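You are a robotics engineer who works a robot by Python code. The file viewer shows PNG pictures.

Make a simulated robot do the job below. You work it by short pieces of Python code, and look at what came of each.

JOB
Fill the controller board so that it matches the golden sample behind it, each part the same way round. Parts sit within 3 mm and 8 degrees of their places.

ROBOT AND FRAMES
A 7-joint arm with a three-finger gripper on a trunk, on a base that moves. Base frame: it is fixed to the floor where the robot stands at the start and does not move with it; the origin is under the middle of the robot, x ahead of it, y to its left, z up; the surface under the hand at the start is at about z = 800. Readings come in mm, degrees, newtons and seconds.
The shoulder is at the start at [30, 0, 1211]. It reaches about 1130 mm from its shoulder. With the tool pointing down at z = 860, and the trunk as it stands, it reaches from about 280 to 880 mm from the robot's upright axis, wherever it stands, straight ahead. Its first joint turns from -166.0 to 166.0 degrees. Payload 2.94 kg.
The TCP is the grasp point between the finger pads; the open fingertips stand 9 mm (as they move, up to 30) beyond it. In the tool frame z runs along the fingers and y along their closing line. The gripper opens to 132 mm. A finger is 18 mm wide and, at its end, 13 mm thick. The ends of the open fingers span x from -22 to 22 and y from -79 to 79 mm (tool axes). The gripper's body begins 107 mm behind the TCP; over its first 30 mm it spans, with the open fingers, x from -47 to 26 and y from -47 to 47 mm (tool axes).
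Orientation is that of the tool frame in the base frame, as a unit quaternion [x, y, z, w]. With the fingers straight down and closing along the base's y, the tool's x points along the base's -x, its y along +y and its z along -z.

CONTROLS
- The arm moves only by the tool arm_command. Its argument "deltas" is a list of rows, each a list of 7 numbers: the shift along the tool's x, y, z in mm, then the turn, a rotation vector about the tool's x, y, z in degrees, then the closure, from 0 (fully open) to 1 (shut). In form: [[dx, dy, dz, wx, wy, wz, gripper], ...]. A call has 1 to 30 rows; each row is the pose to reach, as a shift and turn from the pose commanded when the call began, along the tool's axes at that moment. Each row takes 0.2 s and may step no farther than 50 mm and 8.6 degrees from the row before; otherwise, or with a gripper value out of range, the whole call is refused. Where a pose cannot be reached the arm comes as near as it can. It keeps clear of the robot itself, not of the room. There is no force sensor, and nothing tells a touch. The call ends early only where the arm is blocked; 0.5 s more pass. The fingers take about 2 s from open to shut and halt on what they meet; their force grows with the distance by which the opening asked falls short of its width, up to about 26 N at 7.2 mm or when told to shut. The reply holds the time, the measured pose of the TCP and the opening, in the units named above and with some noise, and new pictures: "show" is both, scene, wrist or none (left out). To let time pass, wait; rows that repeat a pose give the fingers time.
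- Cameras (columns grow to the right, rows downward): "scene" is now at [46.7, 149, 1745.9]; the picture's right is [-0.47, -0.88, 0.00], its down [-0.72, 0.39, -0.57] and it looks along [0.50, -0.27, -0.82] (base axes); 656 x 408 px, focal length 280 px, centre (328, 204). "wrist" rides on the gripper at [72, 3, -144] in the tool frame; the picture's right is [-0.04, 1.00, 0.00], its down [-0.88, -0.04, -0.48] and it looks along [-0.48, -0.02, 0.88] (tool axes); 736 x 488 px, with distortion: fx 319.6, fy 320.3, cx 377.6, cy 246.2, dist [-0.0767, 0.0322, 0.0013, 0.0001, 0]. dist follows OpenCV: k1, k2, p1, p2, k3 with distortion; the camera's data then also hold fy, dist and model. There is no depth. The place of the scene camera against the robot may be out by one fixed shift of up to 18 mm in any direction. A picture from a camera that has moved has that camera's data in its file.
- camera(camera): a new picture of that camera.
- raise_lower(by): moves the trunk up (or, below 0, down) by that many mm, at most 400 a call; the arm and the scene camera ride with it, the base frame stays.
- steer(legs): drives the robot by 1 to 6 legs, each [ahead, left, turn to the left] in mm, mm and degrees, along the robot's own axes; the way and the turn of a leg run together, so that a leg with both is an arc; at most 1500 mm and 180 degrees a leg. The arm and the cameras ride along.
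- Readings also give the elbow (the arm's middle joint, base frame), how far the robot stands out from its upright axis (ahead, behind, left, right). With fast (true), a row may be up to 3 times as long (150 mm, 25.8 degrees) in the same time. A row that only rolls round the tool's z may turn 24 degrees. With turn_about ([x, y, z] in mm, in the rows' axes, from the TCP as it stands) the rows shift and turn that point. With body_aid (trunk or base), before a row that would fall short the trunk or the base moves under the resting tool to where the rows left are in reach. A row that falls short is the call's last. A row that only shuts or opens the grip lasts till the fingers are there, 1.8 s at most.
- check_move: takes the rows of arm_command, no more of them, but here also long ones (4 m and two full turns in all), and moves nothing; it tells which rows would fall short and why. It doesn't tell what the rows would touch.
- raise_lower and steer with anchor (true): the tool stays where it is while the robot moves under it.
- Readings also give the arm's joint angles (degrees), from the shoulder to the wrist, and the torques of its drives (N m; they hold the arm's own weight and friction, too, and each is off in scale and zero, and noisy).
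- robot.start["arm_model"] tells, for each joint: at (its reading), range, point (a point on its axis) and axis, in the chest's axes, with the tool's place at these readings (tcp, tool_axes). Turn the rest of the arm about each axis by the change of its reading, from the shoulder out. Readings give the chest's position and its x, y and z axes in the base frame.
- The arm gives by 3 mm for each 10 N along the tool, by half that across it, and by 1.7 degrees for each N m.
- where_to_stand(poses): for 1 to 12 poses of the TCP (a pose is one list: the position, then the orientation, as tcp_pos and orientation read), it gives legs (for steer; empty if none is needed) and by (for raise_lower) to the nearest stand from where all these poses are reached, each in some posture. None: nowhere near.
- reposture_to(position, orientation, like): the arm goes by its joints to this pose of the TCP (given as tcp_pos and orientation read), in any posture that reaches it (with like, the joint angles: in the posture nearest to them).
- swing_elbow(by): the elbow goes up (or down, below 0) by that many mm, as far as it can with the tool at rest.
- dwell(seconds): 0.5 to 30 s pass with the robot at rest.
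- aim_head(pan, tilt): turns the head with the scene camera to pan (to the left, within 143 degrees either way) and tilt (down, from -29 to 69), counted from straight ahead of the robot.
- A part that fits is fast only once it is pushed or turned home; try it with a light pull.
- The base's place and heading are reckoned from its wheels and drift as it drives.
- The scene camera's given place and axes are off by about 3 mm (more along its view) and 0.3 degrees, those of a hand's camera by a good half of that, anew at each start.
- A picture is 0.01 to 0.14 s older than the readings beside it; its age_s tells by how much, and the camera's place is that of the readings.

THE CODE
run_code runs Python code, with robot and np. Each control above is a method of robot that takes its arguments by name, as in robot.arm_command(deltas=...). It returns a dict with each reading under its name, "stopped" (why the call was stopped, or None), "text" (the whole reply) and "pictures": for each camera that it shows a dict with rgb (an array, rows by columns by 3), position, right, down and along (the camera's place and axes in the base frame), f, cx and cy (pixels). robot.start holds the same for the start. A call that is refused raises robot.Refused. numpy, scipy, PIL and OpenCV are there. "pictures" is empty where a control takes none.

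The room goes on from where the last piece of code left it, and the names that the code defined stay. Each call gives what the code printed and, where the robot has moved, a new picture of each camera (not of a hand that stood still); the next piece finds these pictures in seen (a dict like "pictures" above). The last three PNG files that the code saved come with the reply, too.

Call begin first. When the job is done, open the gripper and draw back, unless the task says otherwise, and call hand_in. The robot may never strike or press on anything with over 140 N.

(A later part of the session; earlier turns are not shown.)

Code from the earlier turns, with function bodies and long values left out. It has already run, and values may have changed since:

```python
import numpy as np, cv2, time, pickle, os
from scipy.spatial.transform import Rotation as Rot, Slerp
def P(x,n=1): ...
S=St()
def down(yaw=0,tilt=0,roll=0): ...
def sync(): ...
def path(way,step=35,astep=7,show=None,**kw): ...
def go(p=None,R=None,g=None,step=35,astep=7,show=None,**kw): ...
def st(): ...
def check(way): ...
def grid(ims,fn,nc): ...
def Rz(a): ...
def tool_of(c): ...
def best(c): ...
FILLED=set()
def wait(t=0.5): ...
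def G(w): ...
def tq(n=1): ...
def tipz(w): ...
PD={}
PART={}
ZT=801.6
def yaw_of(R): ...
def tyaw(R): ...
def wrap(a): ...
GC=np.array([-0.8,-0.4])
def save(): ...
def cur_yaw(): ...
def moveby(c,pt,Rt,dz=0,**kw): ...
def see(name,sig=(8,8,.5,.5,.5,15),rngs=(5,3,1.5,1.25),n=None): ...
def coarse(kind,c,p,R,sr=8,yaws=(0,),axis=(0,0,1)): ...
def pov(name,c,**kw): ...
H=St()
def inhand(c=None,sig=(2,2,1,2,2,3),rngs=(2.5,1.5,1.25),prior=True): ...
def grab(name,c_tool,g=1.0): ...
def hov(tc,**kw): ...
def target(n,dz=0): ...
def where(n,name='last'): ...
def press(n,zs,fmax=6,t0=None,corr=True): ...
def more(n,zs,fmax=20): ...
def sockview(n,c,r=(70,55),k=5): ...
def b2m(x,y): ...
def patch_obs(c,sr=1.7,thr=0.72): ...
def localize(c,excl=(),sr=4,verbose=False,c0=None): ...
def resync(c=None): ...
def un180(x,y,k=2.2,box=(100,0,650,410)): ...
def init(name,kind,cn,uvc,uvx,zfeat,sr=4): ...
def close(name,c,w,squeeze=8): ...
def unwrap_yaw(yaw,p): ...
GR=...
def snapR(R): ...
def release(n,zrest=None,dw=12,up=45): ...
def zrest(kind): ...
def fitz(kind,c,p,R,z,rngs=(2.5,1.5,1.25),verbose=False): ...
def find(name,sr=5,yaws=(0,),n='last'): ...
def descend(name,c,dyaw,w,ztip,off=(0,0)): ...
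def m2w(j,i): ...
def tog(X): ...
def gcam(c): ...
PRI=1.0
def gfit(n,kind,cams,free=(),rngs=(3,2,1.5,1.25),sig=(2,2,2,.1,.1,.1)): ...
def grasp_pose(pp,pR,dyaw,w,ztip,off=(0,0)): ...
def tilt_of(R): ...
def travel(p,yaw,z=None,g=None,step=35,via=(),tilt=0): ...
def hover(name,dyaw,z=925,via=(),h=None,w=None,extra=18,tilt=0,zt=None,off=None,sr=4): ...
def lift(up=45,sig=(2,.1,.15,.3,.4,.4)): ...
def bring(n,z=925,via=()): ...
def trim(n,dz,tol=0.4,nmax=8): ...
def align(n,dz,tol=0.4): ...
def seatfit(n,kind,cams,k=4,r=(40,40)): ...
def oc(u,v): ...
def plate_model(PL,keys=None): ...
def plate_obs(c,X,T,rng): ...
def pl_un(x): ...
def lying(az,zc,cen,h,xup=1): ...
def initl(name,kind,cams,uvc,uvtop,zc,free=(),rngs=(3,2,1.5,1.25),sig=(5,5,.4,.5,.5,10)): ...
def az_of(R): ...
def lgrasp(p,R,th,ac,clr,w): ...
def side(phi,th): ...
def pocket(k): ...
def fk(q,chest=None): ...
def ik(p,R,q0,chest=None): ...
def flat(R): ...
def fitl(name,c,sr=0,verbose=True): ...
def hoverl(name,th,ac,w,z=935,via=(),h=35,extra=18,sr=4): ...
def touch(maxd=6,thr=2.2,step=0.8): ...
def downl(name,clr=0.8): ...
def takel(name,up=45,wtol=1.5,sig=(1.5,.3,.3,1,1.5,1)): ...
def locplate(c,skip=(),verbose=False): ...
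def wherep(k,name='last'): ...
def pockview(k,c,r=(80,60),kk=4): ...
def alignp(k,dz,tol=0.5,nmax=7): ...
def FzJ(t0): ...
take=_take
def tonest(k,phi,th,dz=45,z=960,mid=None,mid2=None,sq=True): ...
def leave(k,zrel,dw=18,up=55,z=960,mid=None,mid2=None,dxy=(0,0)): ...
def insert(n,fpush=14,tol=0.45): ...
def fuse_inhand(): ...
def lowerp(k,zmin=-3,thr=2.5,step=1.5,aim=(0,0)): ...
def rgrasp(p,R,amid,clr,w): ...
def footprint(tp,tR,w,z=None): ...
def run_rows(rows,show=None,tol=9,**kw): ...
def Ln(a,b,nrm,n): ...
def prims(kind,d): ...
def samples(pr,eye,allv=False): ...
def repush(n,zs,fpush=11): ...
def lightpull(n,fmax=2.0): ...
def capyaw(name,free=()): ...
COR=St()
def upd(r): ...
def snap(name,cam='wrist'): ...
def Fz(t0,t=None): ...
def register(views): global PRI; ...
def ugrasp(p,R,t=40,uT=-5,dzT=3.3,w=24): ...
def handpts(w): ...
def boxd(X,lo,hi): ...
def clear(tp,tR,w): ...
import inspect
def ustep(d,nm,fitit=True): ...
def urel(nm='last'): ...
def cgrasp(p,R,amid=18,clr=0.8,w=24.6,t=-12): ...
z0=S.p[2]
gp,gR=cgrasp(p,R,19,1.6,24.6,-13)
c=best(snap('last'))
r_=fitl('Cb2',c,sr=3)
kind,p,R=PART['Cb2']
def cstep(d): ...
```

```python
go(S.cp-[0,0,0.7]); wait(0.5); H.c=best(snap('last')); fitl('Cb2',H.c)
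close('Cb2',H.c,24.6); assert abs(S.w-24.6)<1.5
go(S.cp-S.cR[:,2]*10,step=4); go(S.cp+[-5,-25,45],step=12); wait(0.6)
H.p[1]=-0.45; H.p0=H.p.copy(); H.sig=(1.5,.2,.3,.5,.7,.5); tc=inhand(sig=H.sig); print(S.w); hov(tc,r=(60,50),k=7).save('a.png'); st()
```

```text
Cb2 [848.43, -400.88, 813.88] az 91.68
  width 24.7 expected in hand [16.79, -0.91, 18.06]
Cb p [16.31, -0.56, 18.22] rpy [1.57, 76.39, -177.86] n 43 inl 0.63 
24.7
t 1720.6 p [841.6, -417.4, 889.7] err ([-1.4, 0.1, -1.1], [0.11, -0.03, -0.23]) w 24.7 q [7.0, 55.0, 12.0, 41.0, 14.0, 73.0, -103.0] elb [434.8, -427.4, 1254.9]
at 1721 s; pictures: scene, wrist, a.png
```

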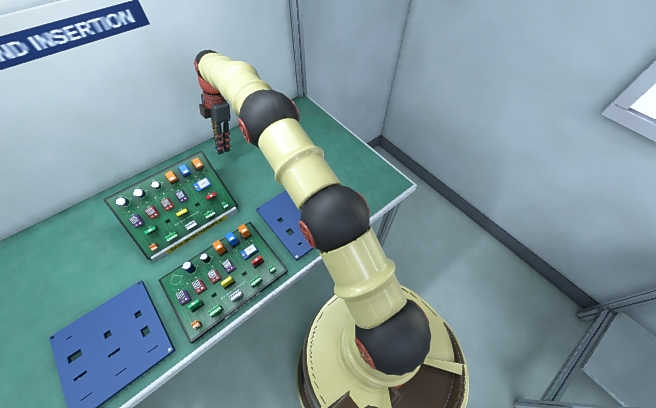

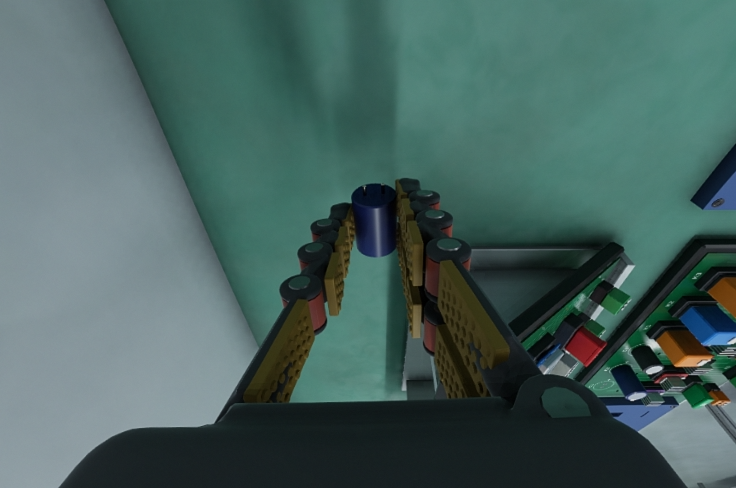

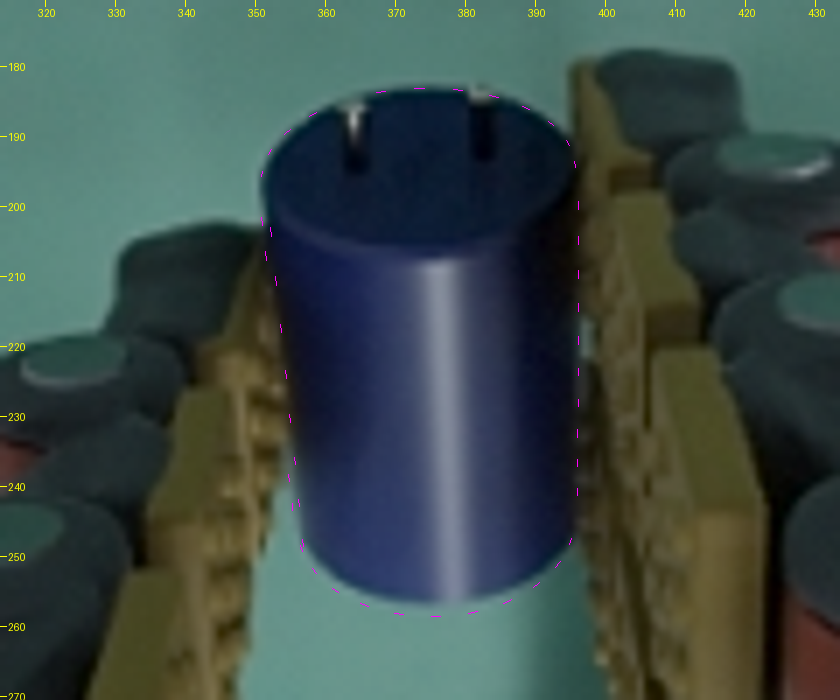

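```python
path([(np.array([760,-470,925.]),down(91,-6)),(np.array([640,-480,950.]),down(80,0))],step=20,astep=5)
travel(np.array([500,-400,950.]),0,z=950); st()
print(S.r['chest position']); by=1205-S.r['chest position'][2]; z0=S.p[2]; upd(robot.raise_lower(by=float(by))); S.cp=S.cp+[0,0,S.p[2]-z0]; wait(.5); st()
print(S.r['robot x, y, heading'],yaw_of(COR.R),COR.t)
r=robot.steer(legs=[[-2,379,0.2]]); print(r['stopped'],r['robot x, y, heading']); upd(r); sync(); wait(1); sync(); st()
```

```text
t 1726.7 p [500.4, -400.3, 950.7] err ([0.4, -0.3, 0.7], [0.12, 0.46, 0.28]) w 24.7 q [3.0, -3.0, 34.0, 102.0, 0.0, 47.0, -3.0] elb [169.7, -387.1, 1473.5]
[4.1, -378.3, 1080.2]
t 1729.4 p [499.9, -399.9, 1074.1] err ([-0.1, 0.1, 0.7], [0.0, 0.11, -0.18]) w 24.7 q [3.0, -3.0, 34.0, 103.0, 0.0, 47.0, -3.0] elb [168.4, -386.8, 1598.0]
[2.0, -378.8, -0.2] -0.17864687516082456 [ 0.52443231  1.74020391 -0.11771246]
None [-3.8, 1.8, -0.2]
t 1733.4 p [497.5, -18.1, 1074.6] err ([0.0, 0.0, 0.0], [0.0, 0.0, 0.0]) w 24.7 q [3.0, -3.0, 34.0, 103.0, 0.0, 47.0, -3.0] elb [163.4, -4.0, 1599.7]
at 1733 s; pictures: scene, wrist
```

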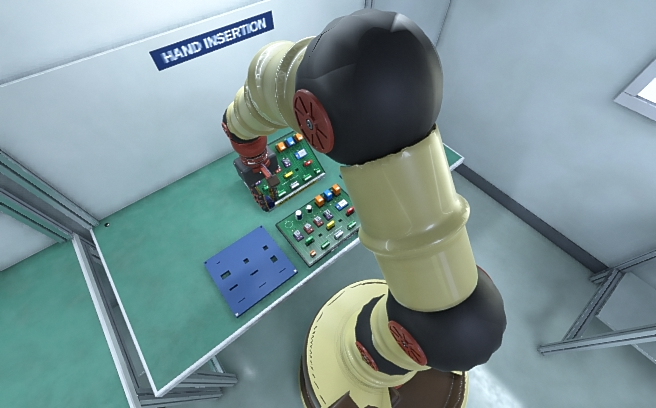

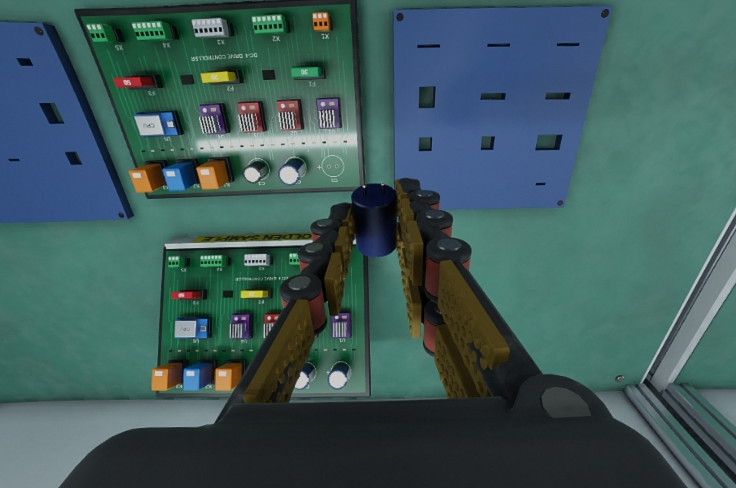

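```python
def register2(views):
    global PRI
    A=[];B=[];dy=[]; PRI=0.25
    for p,y in views:
        travel(np.array(p,float),y); wait(1.2); c=snap('reg'); c1=localize(c,sr=9); c1=localize(c,c0=c1,verbose=True); t0,R0=tool_of(best(c)); t1,R1=tool_of(c1)
        A.append(t0); B.append(t1); dy.append(np.degrees(Rot.from_matrix(R1@R0.T).as_rotvec())); print(P(t1-t0,2),P(dy[-1],2))
    PRI=1.0; Q=Rz(np.mean(dy,0)[2]); t=np.mean(B,0)-Q@np.mean(A,0); COR.R=Q@COR.R; COR.t=Q@COR.t+t; wait(0.5); S.cp,S.cR=t1,R1; print(yaw_of(COR.R),P(COR.t))
register2([((480,-130,945),0),((480,-210,945),0),((500,-150,945),20)]); st(); print(S.w)
```

```text
loc n (9, 49) of 9 50 med 0.06 shift [0.01, 0.0, -0.01] [0.0, -0.0, -0.0]
[-0.25, -1.44, -0.98] [-0.02, 0.12, 0.09]
loc n (32, 57) of 32 58 med 0.05 shift [0.01, -0.0, -0.0] [0.0, 0.0, 0.0]
[-0.39, -1.27, 0.37] [0.02, 0.07, 0.04]
loc n (15, 44) of 15 46 med 0.04 shift [-0.01, -0.0, -0.0] [-0.0, -0.0, -0.0]
[-0.38, -1.21, 0.77] [-0.02, -0.12, 0.13]
-0.09350174221230385 [-0.1, -0.3, -0.1]
t 1743.4 p [499.6, -151.4, 943.8] err ([-0.1, -0.2, -1.2], [0.04, 0.05, -0.08]) w 24.7 q [18.0, 9.0, 40.0, 98.0, 0.0, 33.0, -38.0] elb [249.9, -69.4, 1541.4]
24.7
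at 1743 s; pictures: scene, wrist
```

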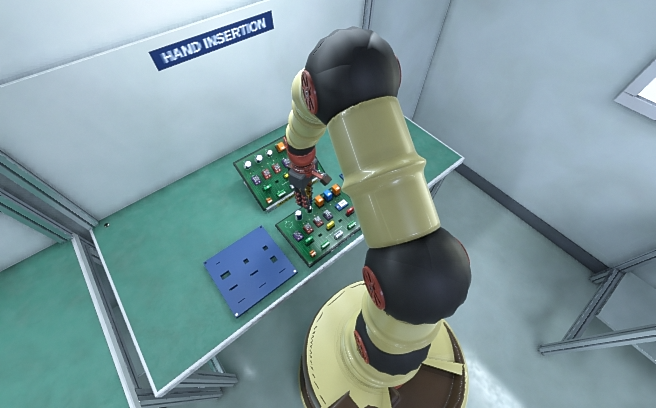

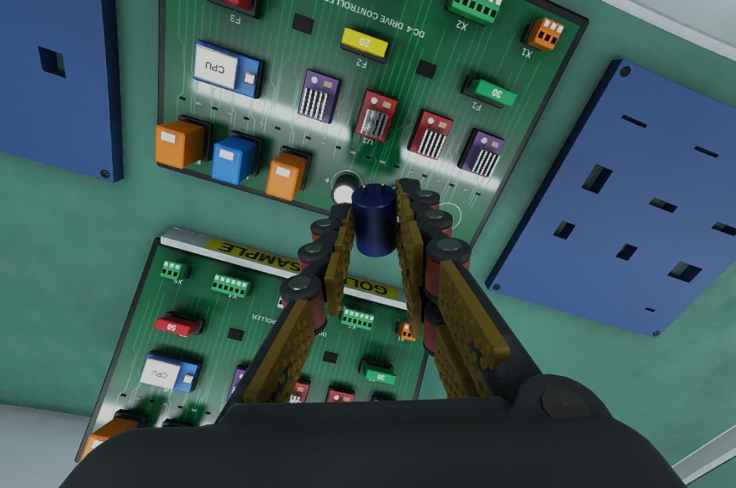

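```python
travel(np.array([500,150,950.]),-30,z=950); travel(np.array([680,260,900.]),-90,z=950,tilt=-13); wait(0.8); st()
tc=inhand(sig=H.sig)
def capc(c):
    t,Rr=tool_of(c); Rp=Rr@H.R; return t+Rr@H.p+Rp[:,2]*18.2,Rp
c=best(snap('last')); m,Rp=capc(c); print(P(m),P(Rp[:,2],3))
go(S.cp-[0,0,m[2]-813.9-12],step=15); wait(0.8); c=best(snap('last')); m,Rp=capc(c); print(P(m))
go(S.cp-[0,0,m[2]-813.9-3.5],step=5); wait(0.8)
t0=tq(2); b=S.cp.copy()
for i in range(1,10):
    go(b-[0,0,0.8*i]); wait(0.5); tt=tq(2); c=best(snap('last')); m,Rp=capc(c); print(i,P(m,2),'F %.1f'%Fz(t0,tt))
    if Fz(t0,tt)>1.6: break
```

```text
t 1750.0 p [682.5, 260.4, 897.5] err ([2.5, 0.4, -2.5], [-0.32, 0.18, 0.05]) w 24.7 q [-26.0, 43.0, 28.0, 59.0, -14.0, 56.0, 125.0] elb [366.7, 172.1, 1401.5]
Cb p [16.2, -0.47, 18.25] rpy [1.72, 75.82, -177.65] n 43 inl 0.67 
[681.8, 253.8, 875.8] [-0.009, -1.0, -0.013]
[680.3, 253.1, 826.6]
1 [680.58, 254.47, 816.78] F 0.1
2 [679.43, 254.09, 814.94] F 0.0
3 [680.15, 253.73, 814.68] F 0.1
4 [680.14, 253.73, 814.69] F -0.0
5 [679.93, 252.65, 813.79] F 1.4
6 [679.05, 254.7, 813.06] F 2.9
at 1763 s; pictures: scene, wrist
```

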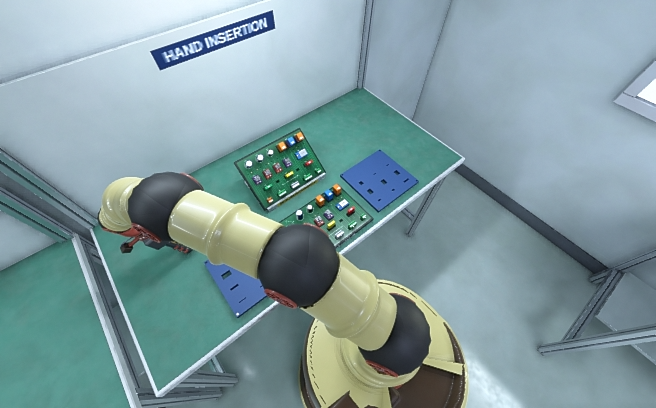

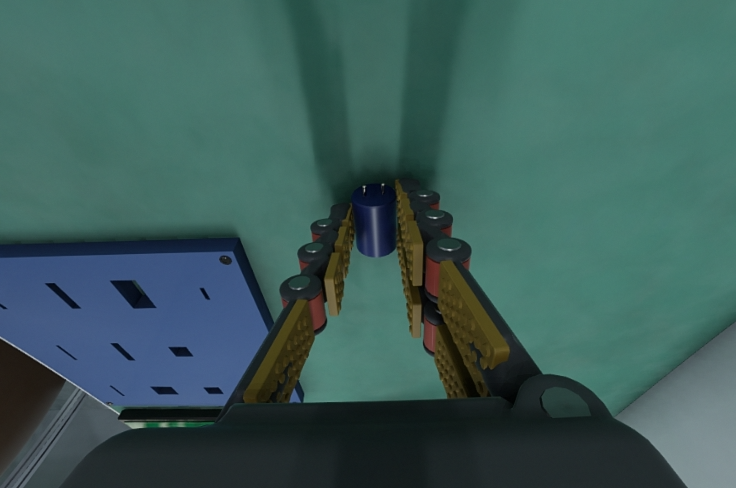

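```python
go(S.cp+[0,0,0.9]); wait(0.5); print(Fz(t0,tq(2)))
run_rows([(S.cp,S.cR,G(x)) for x in (20.5,23.5,27.5,32,40)]); wait(1.5)
c=best(snap('last')); t,Rr=tool_of(c); Rp=Rr@H.R@Rz(180); print('stripe side',P(Rp[:,1],2))
m,_=capc(c); p,R=lying(az_of(Rp),813.9,m,36.4,xup=int(np.sign(Rp[2,0]))); print(P(R[:,1],2)); PART['Cb2']=('Cb',p,R); fitl('Cb2',c,sr=3); im1=pov('Cb2',c,r=(60,50),k=5)
go(S.cp-S.cR[:,2]*45,step=10); wait(1.5); c=best(snap('last')); fitl('Cb2',c,sr=3); im2=pov('Cb2',c,r=(60,50),k=5); grid([im1,im2],'a.png',2); print(P(PART['Cb2'][2],2))
```

```text
1.8823144645313763
stripe side [1.0, -0.01, 0.01]
[1.0, -0.01, 0.0]
  Cb2 [680.09, 273.52, 813.89] az -90.32
  Cb2 [680.67, 271.9, 813.89] az -89.96
[[-0.0, 1.0, 0.0], [0.0, 0.0, -1.0], [-1.0, -0.0, -0.0]]
at 1771 s; pictures: scene, wrist, a.png
```

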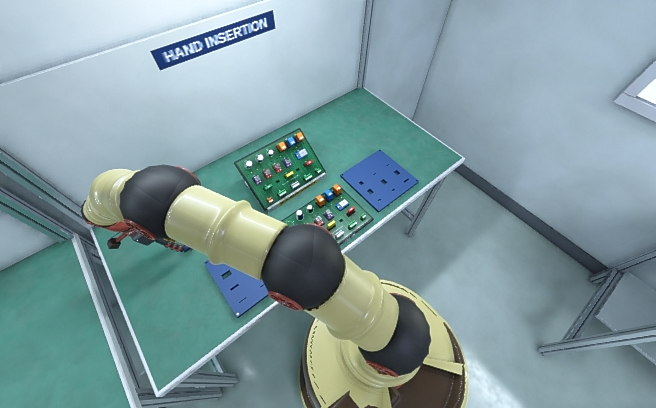

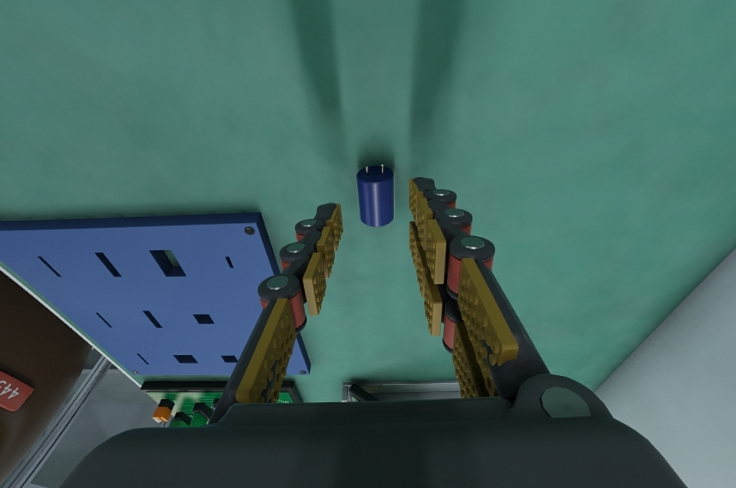

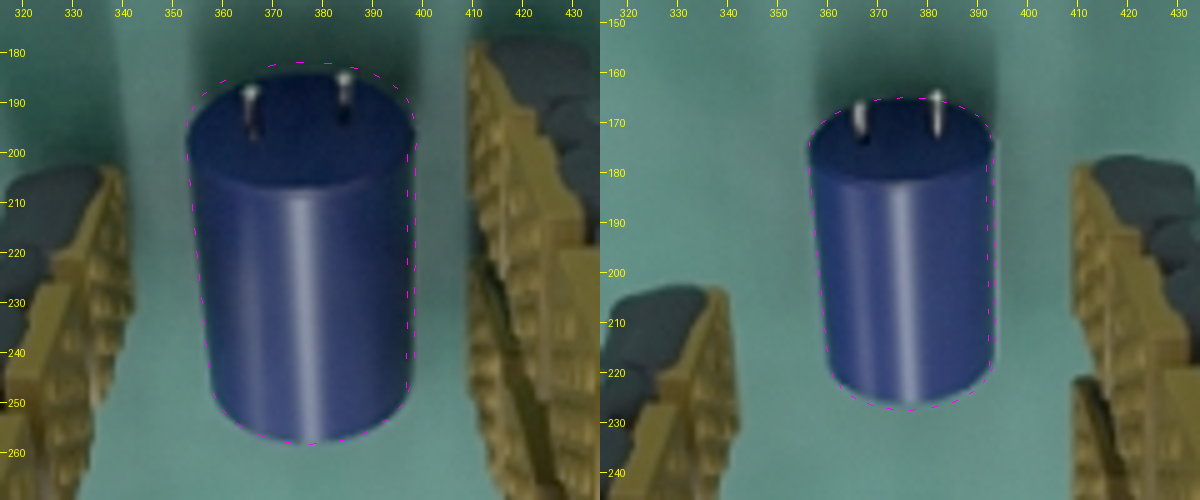

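```python
go(S.cp+[0,0,45],step=20); travel(np.array([670,250,935.]),-90,z=935,tilt=0)
im=hoverl('Cb2',13,1.5,24.6,h=38,extra=15); im.save('a.png')
```

```text
t 1780.8 p [680.9, 242.2, 871.2] err ([0.6, 0.8, -1.2], [-0.5, -0.02, 0.03]) w 39.7 q [-16.0, 37.0, 35.0, 65.0, 19.0, 41.0, -89.0] elb [374.6, 97.3, 1414.4]
  Cb2 [681.51, 271.51, 813.89] az -90.22
at 1781 s; pictures: scene, wrist, a.png
```

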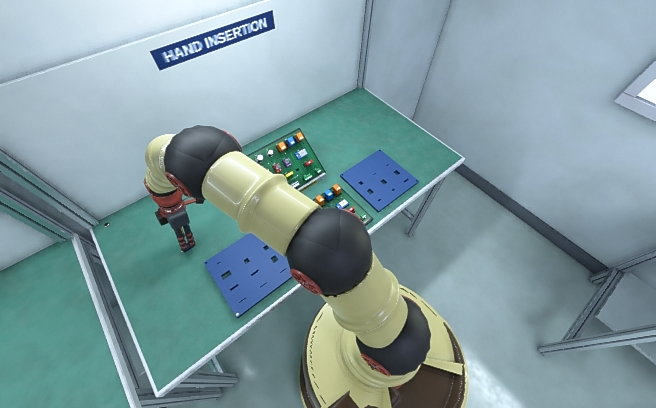

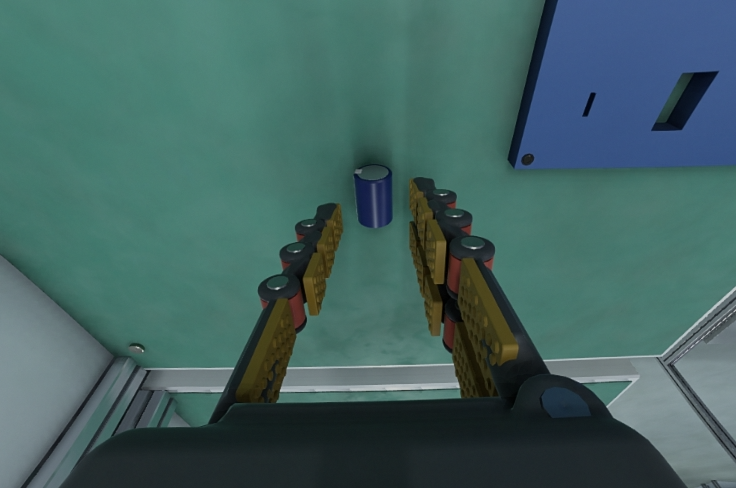

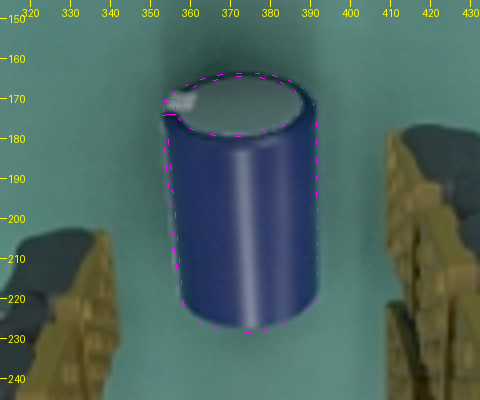

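```python
im1=downl('Cb2',clr=0.8); im2=takel('Cb2',sig=(1.5,.2,.3,.5,.7,.5)); grid([im1,im2],'a.png',2); print(P(H.p,2),P(H.R,2))
```

```text
Cb2 [681.0, 271.26, 813.89] az -90.42
  off [-0.9, -0.49, 1.77] 0.01
  Cb2 [680.25, 272.81, 813.88] az -90.48
  off [-0.26, -0.16, -0.89] -0.09
  Cb2 [681.67, 272.0, 813.88] az -90.39
  off [-0.06, 0.61, -0.18] 0.12
  touch [0.2, 0.1, 0.1, 0.5, 1.8, 2.6]
  table felt 3.7 below; expected 3.1
  Cb2 [680.91, 273.03, 813.88] az -90.42
  width 24.3 expected in hand [-25.82, 0.08, 28.37]
Cb p [-26.57, -0.58, 28.8] rpy [179.29, -77.07, 0.81] n 63 inl 0.75 
  w 24.3
[-26.57, -0.58, 28.8] [[0.22, 0.0, 0.97], [0.0, -1.0, 0.0], [0.97, 0.0, -0.22]]
at 1798 s; pictures: scene, wrist, a.png
```

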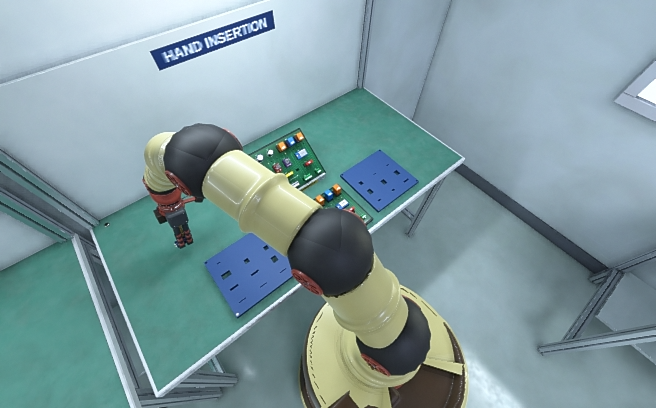

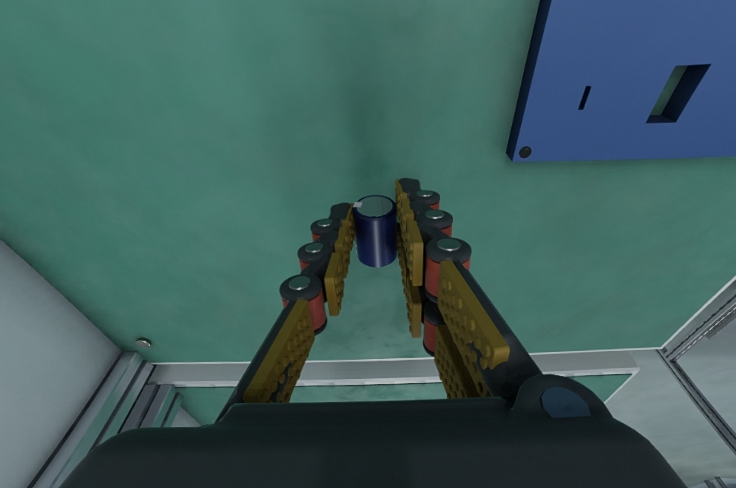

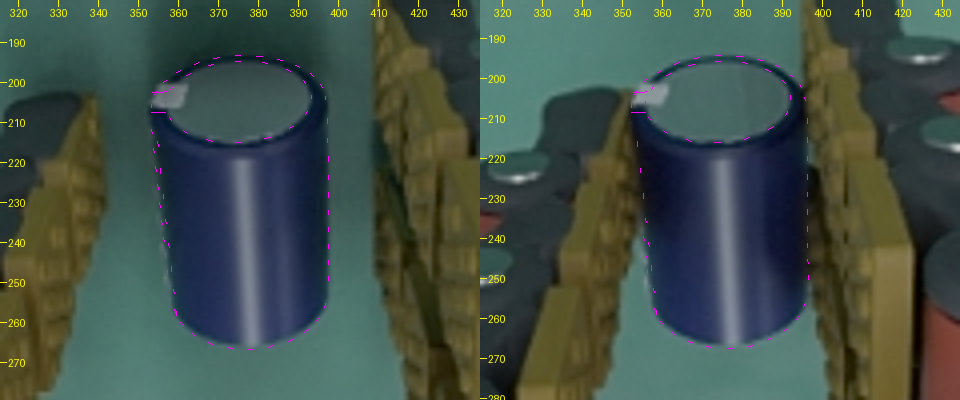

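```python
im=tonest('k1',-90,13,mid=(500,200),z=950); r_=alignp('k1',10,tol=.9); c,e,a=wherep('k1'); print(P(e,2),P(a,1)); grid([im,pockview('k1',c)],'a.png',2)
```

```text
t 1805.2 p [501.4, 140.1, 891.0] err ([0.5, 0.2, -0.9], [-0.53, 0.23, 0.04]) w 24.3 q [-40.0, 52.0, 37.0, 66.0, -48.0, 95.0, -19.0] elb [334.9, 261.1, 1307.1]
Cb p [-26.11, -0.64, 28.74] rpy [179.28, -76.44, 0.92] n 60 inl 0.78 
[0.04, -2.51, 45.08] [-1.1, 0.4, -0.1] (75, 76)
  at [0.03, -2.51, 45.09] [-1.1, 0.3, -0.1] (75, 76)
  at [0.37, 0.33, 10.44] [0.2, -0.2, -0.0] (106, 109)
[0.37, 0.32, 10.42] [0.2, -0.2, -0.0]
at 1807 s; pictures: scene, wrist, a.png
```

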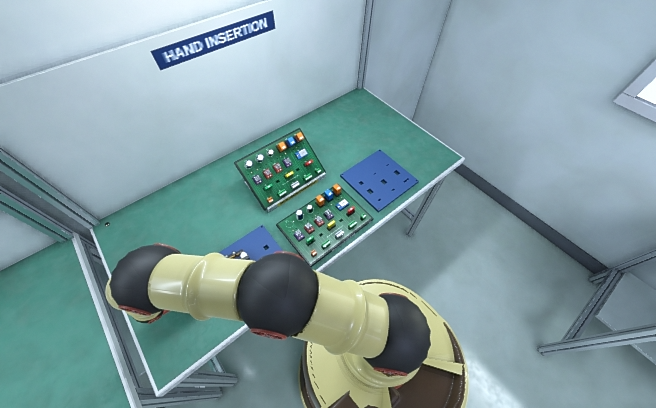

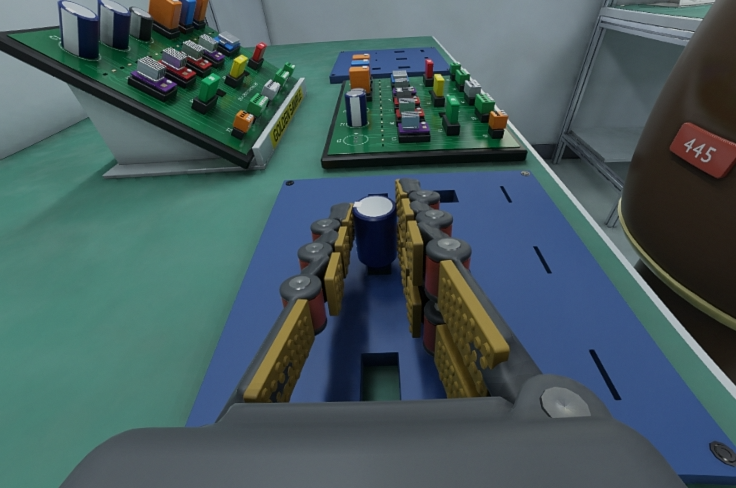

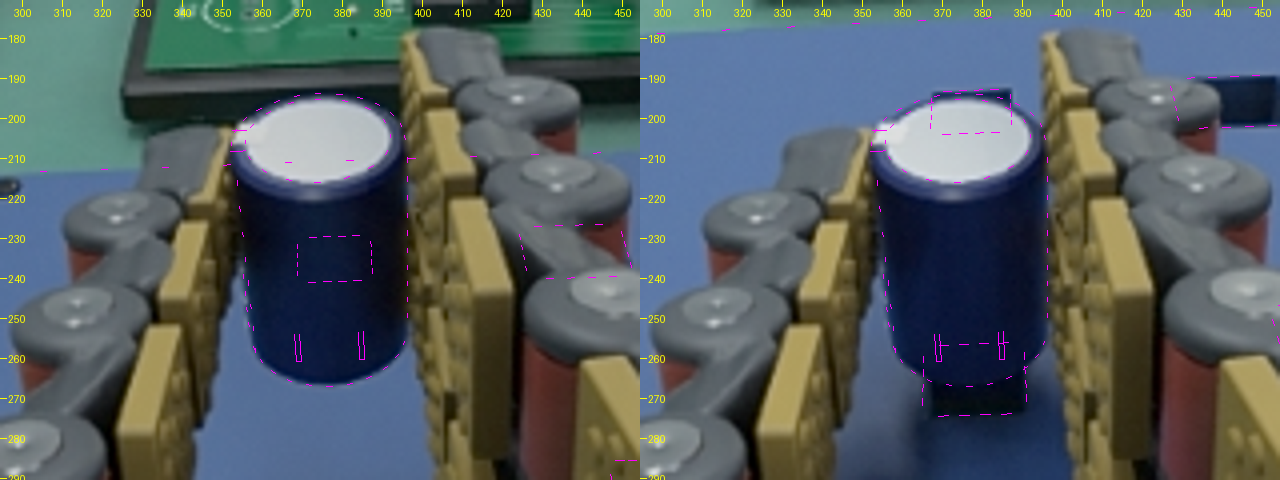

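```python
c,e,f=lowerp('k1',zmin=-3,thr=2.2,step=1.3); print(P(e,2),f); pockview('k1',c).save('a.png')
```

```text
6.6:[-0.2, 0.2, 6.6] F-0.1 | 5.3:[-0.0, 0.0, 5.1] F0.4 | 4.0:[0.3, 0.2, 4.4] F0.3 | 2.7:[0.0, -0.4, 2.5] F0.1 | 1.4:[0.1, 0.3, 1.4] F-0.0 | 0.1:[0.2, -0.0, 0.0] F1.5 | -1.2:[0.0, 0.5, -0.1] F5.4
[0.05, 0.51, -0.06] 5.388574880342596
at 1818 s; pictures: scene, wrist, a.png
```

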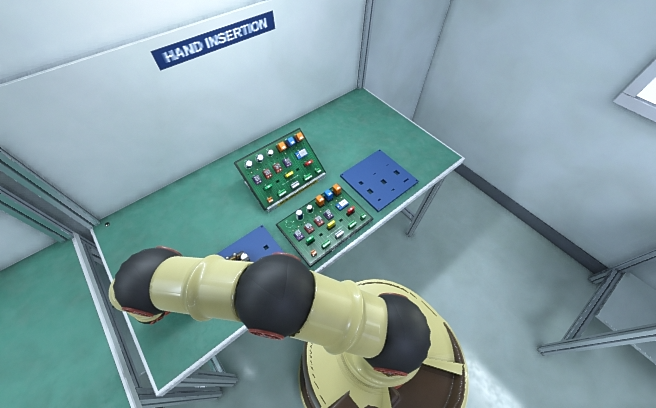

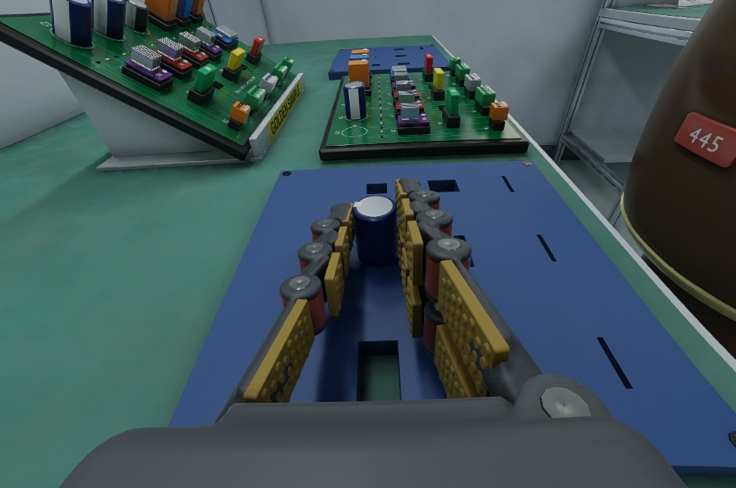

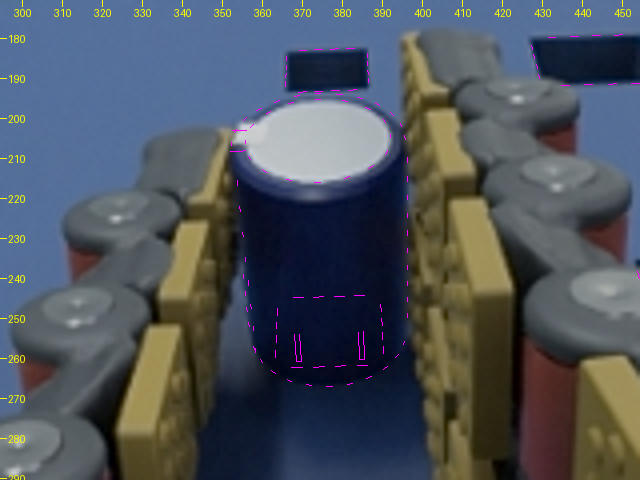

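```python
im1=leave('k1',e[2]+.2,mid=(500,200),z=950,up=58)
CAMF=locplate; print(yaw_of(PART['Cb2'][2]))
im2=hover('Cb2',-105,z=935,w=24,zt=14,h=34); im3=capyaw('Cb2'); grid([im1,im2,im3],'a.png',3); print(P(PART['Cb2'][1],2),yaw_of(PART['Cb2'][2]))
```

```text
Cb p [501.46, 118.0, 814.27] rpy [0.1, -0.42, -100.94] n 66 inl 0.89 
t 1826.8 p [500.0, 200.4, 947.2] err ([-0.0, 0.4, -2.8], [-0.49, 0.17, 0.25]) w 42.7 q [-23.0, 10.0, 40.0, 95.0, -1.0, 35.0, -66.0] elb [250.0, 97.3, 1532.4]
-100.94438464131761
t 1830.8 p [502.5, 118.4, 889.6] err ([0.5, 1.0, -1.3], [-0.36, -0.03, -0.03]) w 42.7 q [-14.0, 12.0, 44.0, 96.0, -0.0, 27.0, -140.0] elb [277.0, 62.4, 1505.4]
Cb p [501.63, 118.25, 814.63] rpy [0.07, -0.01, -101.77] n 79 inl 0.89 
Cb p [501.63, 118.25, 814.64] rpy [0.07, -0.01, -101.77] n 79 inl 0.89 
[501.63, 118.25, 814.64] -101.77361091973657
at 1831 s; pictures: scene, wrist, a.png
```

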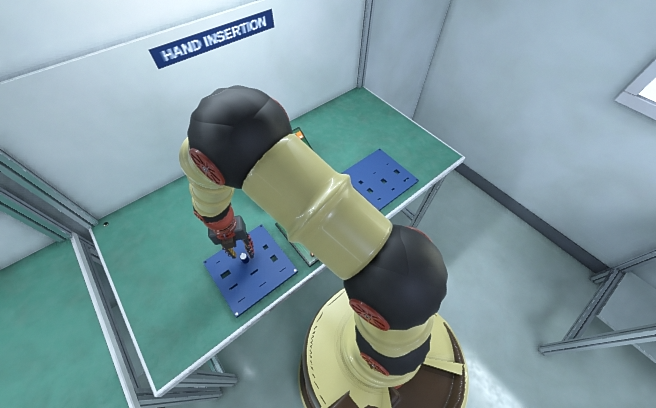

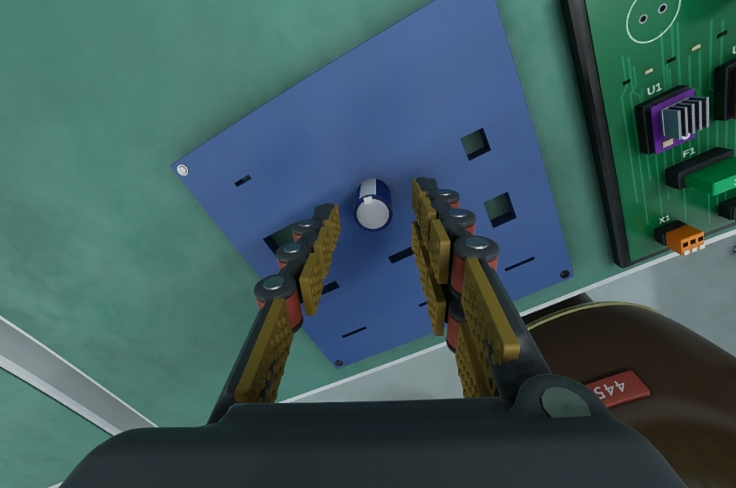

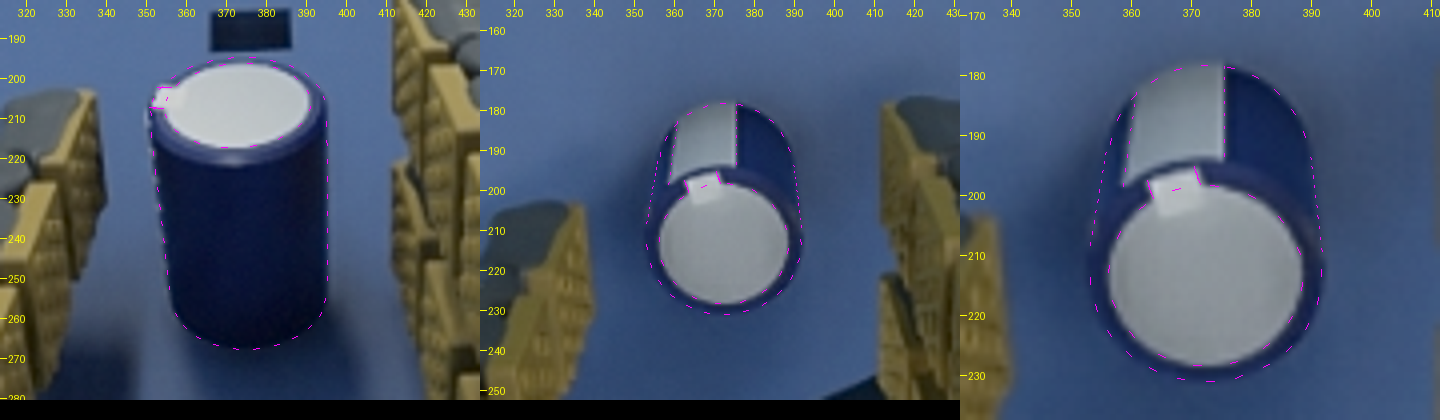

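```python
name='Cb2'; H.c=find(name); H.gr=(-90,23.8,14,(0,0)); im=take(name,sig=(2,.6,.15,.3,.4,5)); CAMF=best; st(); hov(inhand(sig=H.sig),r=(40,35),k=9).save('a.png')
```

```text
Cb p [501.66, 118.26, 814.63] rpy [0.08, 0.01, -101.92] n 81 inl 0.89 
  off in tool [-0.14, 0.0, 0.82] yaw -0.72
  off in tool [0.45, 0.61, 0.27] yaw -0.58
  width 24.6 expected in hand [-0.24, 0.06, 42.92]
Cb p [-0.8, -0.17, 42.86] rpy [-179.52, -0.12, 90.99] n 79 inl 0.89 
  w 24.6
t 1838.5 p [500.2, 119.0, 900.8] err ([-0.3, -1.2, -1.7], [-0.49, 0.18, -0.06]) w 24.6 q [-14.0, 11.0, 44.0, 97.0, -0.0, 28.0, -154.0] elb [267.4, 62.6, 1516.1]
Cb p [-0.79, -0.18, 42.86] rpy [-179.53, -0.13, 91.02] n 79 inl 0.87
at 1839 s; pictures: scene, wrist, a.png
```

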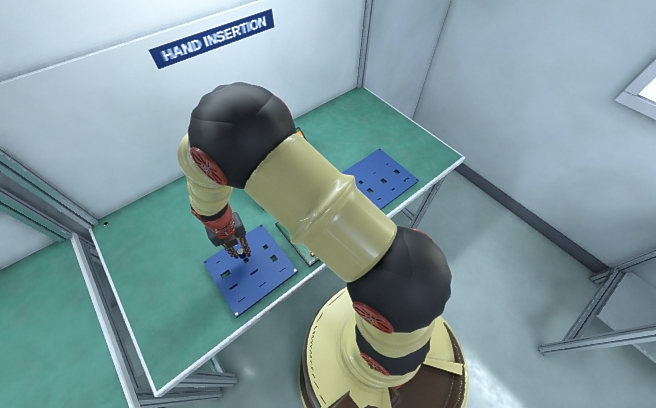

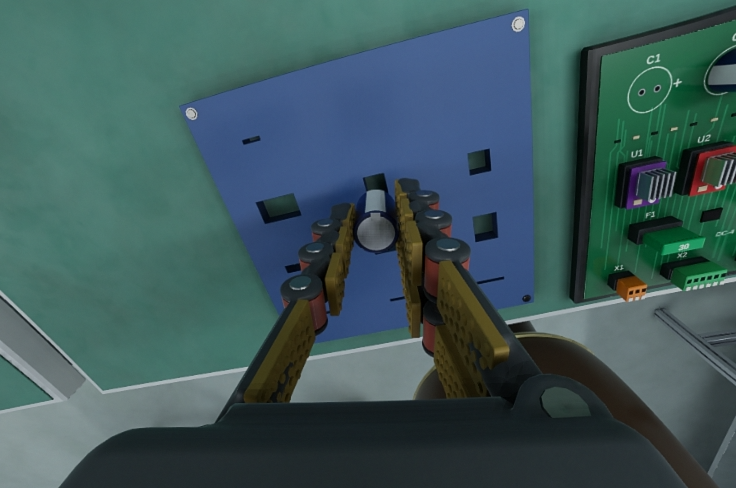

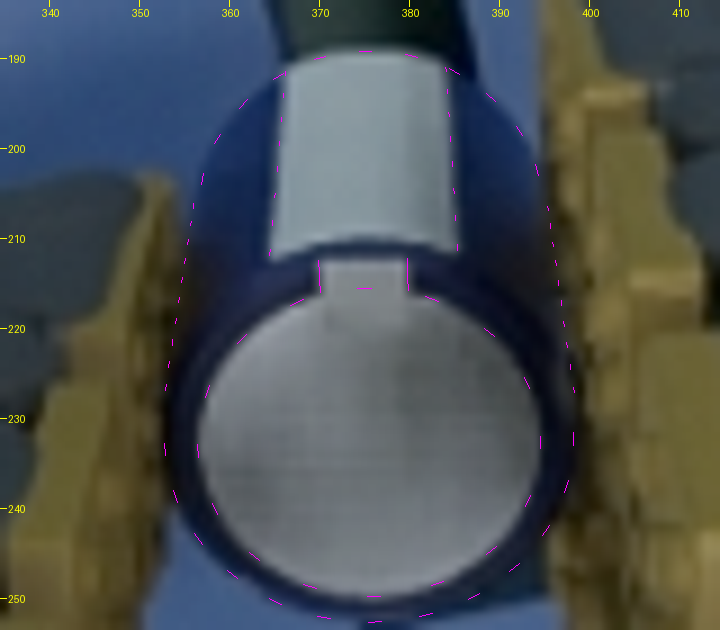

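```python
travel(np.array([500,60,945.]),-90,z=945); st(); im=bring('C1',z=945); im.save('a.png')
```

```text
t 1847.1 p [500.9, 60.5, 944.6] err ([0.9, 0.5, -0.4], [-0.4, 0.57, -0.17]) w 24.1 q [-7.0, 6.0, 41.0, 100.0, -0.0, 33.0, 98.0] elb [245.0, 30.6, 1540.6]
t 1850.4 p [522.3, -74.4, 889.9] err ([0.8, 1.0, -0.3], [-0.08, 0.24, 0.12]) w 24.1 q [9.0, 14.0, 43.0, 95.0, -0.0, 28.0, 81.0] elb [287.6, -36.6, 1503.2]
Cb p [-0.9, -0.21, 42.93] rpy [-179.71, -0.12, 91.21] n 80 inl 0.74 
  at [0.77, -0.11, 29.7] [0.23, 0.35, -0.02] n (16, 34)
  at [0.21, 0.31, 8.92] [-0.11, 0.01, -0.03] n (12, 29)
  trim [0.2, 0.3, 8.9] [-0.1, 0.0, -0.0] (12, 29)
at 1853 s; pictures: scene, wrist, a.png
```

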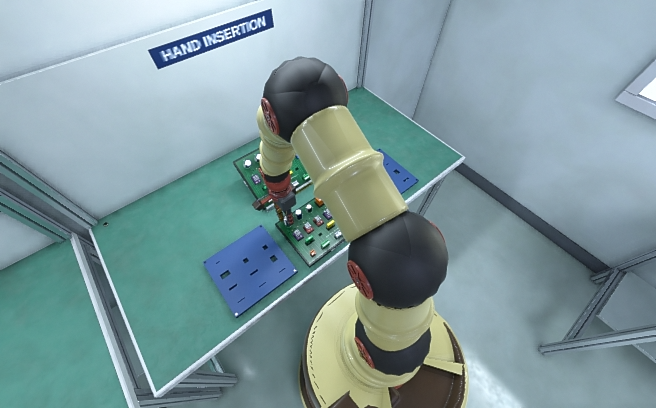

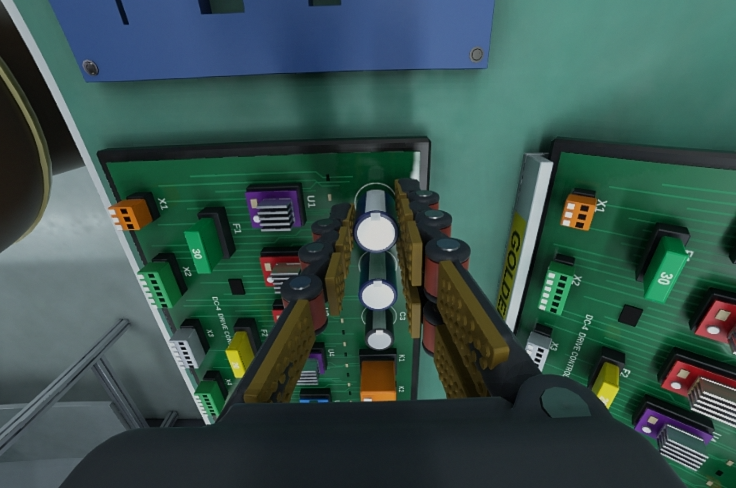

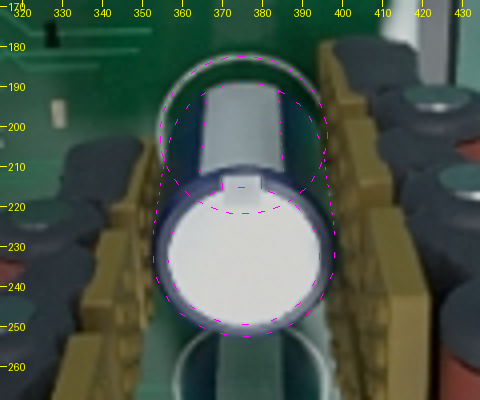

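```python
ok=insert('C1',fpush=13,pull=False); print(ok,H.zrest); c=localize(snap('last')); sockview('C1',c,r=(60,50),k=6).save('a.png')
```

```text
[-0.4, 0.5, 8.0] | 6.5:[0.0, -0.0, 6.4] F0.5 | 5.0:[0.4, 0.4, 4.9] F-0.8 | 3.5:[0.2, 0.1, 3.7] F0.1 | 2.0:[-0.1, 0.2, 2.0] F-0.5 | 0.5:[-0.0, 0.4, 0.7] F-1.2 | -1.0:[0.1, 0.1, -0.5] F0.8 | -2.5:[0.1, 0.1, -0.4] F3.0 | -4.0:[0.1, 0.1, -0.4] F7.6 | -5.5:[0.1, 0.1, -0.4] F9.2 | -7.0:[0.1, 0.1, -0.4] F13.5
True -0.4386147832782399
at 1867 s; pictures: scene, wrist, a.png
```

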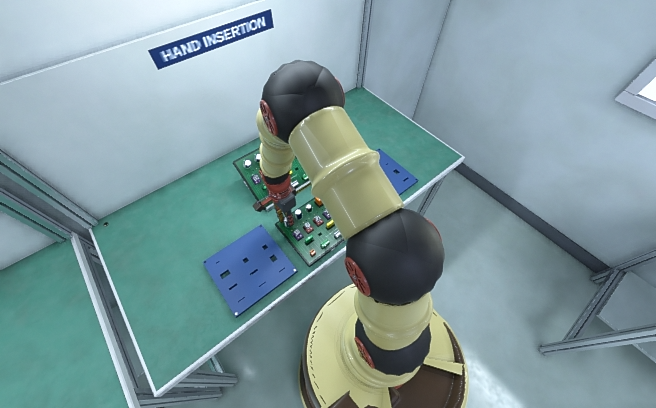

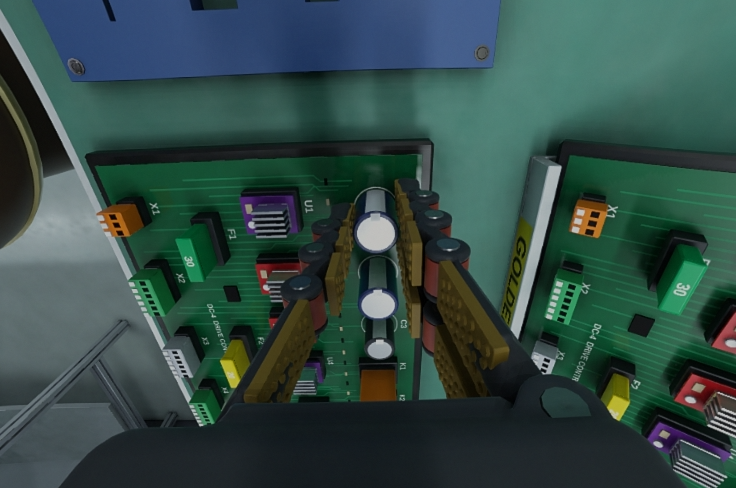

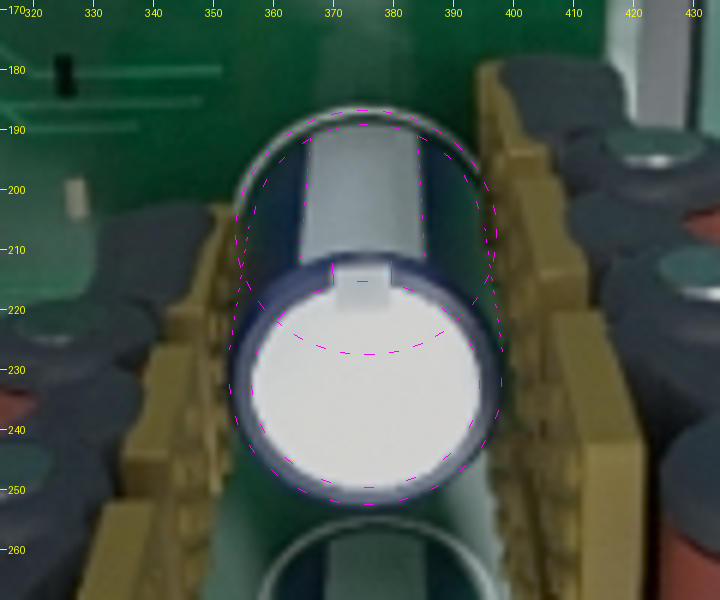

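```python
ok=lightpull('C1',1.8)
```

```text
pull -2.6:-0.44 F2.3 | pull -2.0:-0.44 F3.0 | pull -1.4:-0.44 F0.5 | pull -0.8:-0.45 F0.7 | pull -0.2:-0.46 F-1.6 | pull 0.4:-0.45 F-3.7
FAST
at 1875 s; pictures: scene, wrist
```

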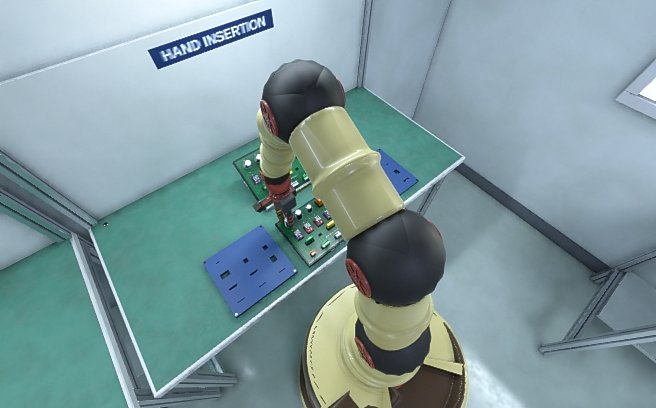

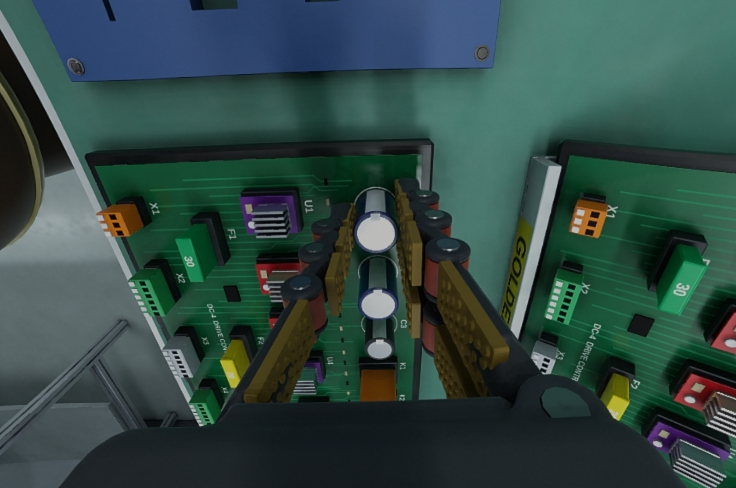

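```python
im=release('C1',zrest=H.zrest-0.8,dw=10,up=60); im.save('a.png'); st(); print(sorted(FILLED))
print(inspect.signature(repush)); print({k:GR[k] for k in GR}); print({k:(v[0],P(v[1]),round(yaw_of(v[2]),1)) for k,v in PART.items()})
```

```text
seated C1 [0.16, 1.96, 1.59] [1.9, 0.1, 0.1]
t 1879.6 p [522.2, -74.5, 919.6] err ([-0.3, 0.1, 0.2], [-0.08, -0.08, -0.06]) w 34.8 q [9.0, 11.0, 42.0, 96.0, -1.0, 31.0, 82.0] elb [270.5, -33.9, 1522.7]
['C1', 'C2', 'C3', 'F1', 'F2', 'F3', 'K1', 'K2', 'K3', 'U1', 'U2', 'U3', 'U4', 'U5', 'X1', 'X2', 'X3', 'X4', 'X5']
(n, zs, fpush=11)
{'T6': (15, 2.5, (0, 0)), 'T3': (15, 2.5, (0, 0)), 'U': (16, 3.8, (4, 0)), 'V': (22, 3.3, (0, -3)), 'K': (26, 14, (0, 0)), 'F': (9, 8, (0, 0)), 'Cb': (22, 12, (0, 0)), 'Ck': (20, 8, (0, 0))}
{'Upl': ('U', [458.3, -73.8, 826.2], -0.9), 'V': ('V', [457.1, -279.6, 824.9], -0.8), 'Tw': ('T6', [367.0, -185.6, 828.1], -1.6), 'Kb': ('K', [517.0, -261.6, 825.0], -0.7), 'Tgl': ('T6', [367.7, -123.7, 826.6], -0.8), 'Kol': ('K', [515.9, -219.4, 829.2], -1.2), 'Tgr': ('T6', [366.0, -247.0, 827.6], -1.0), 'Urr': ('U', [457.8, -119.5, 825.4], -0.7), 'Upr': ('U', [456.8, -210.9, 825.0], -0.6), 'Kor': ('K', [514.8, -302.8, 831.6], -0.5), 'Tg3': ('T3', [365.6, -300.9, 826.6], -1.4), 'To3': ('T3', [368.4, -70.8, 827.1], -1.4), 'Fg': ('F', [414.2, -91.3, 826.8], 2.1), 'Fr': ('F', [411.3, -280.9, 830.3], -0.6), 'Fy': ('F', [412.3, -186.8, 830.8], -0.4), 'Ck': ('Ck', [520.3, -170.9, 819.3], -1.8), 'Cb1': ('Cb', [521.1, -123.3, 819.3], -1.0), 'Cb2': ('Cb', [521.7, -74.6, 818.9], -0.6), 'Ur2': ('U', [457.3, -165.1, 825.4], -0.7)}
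at 1880 s; pictures: scene, wrist, a.png
```

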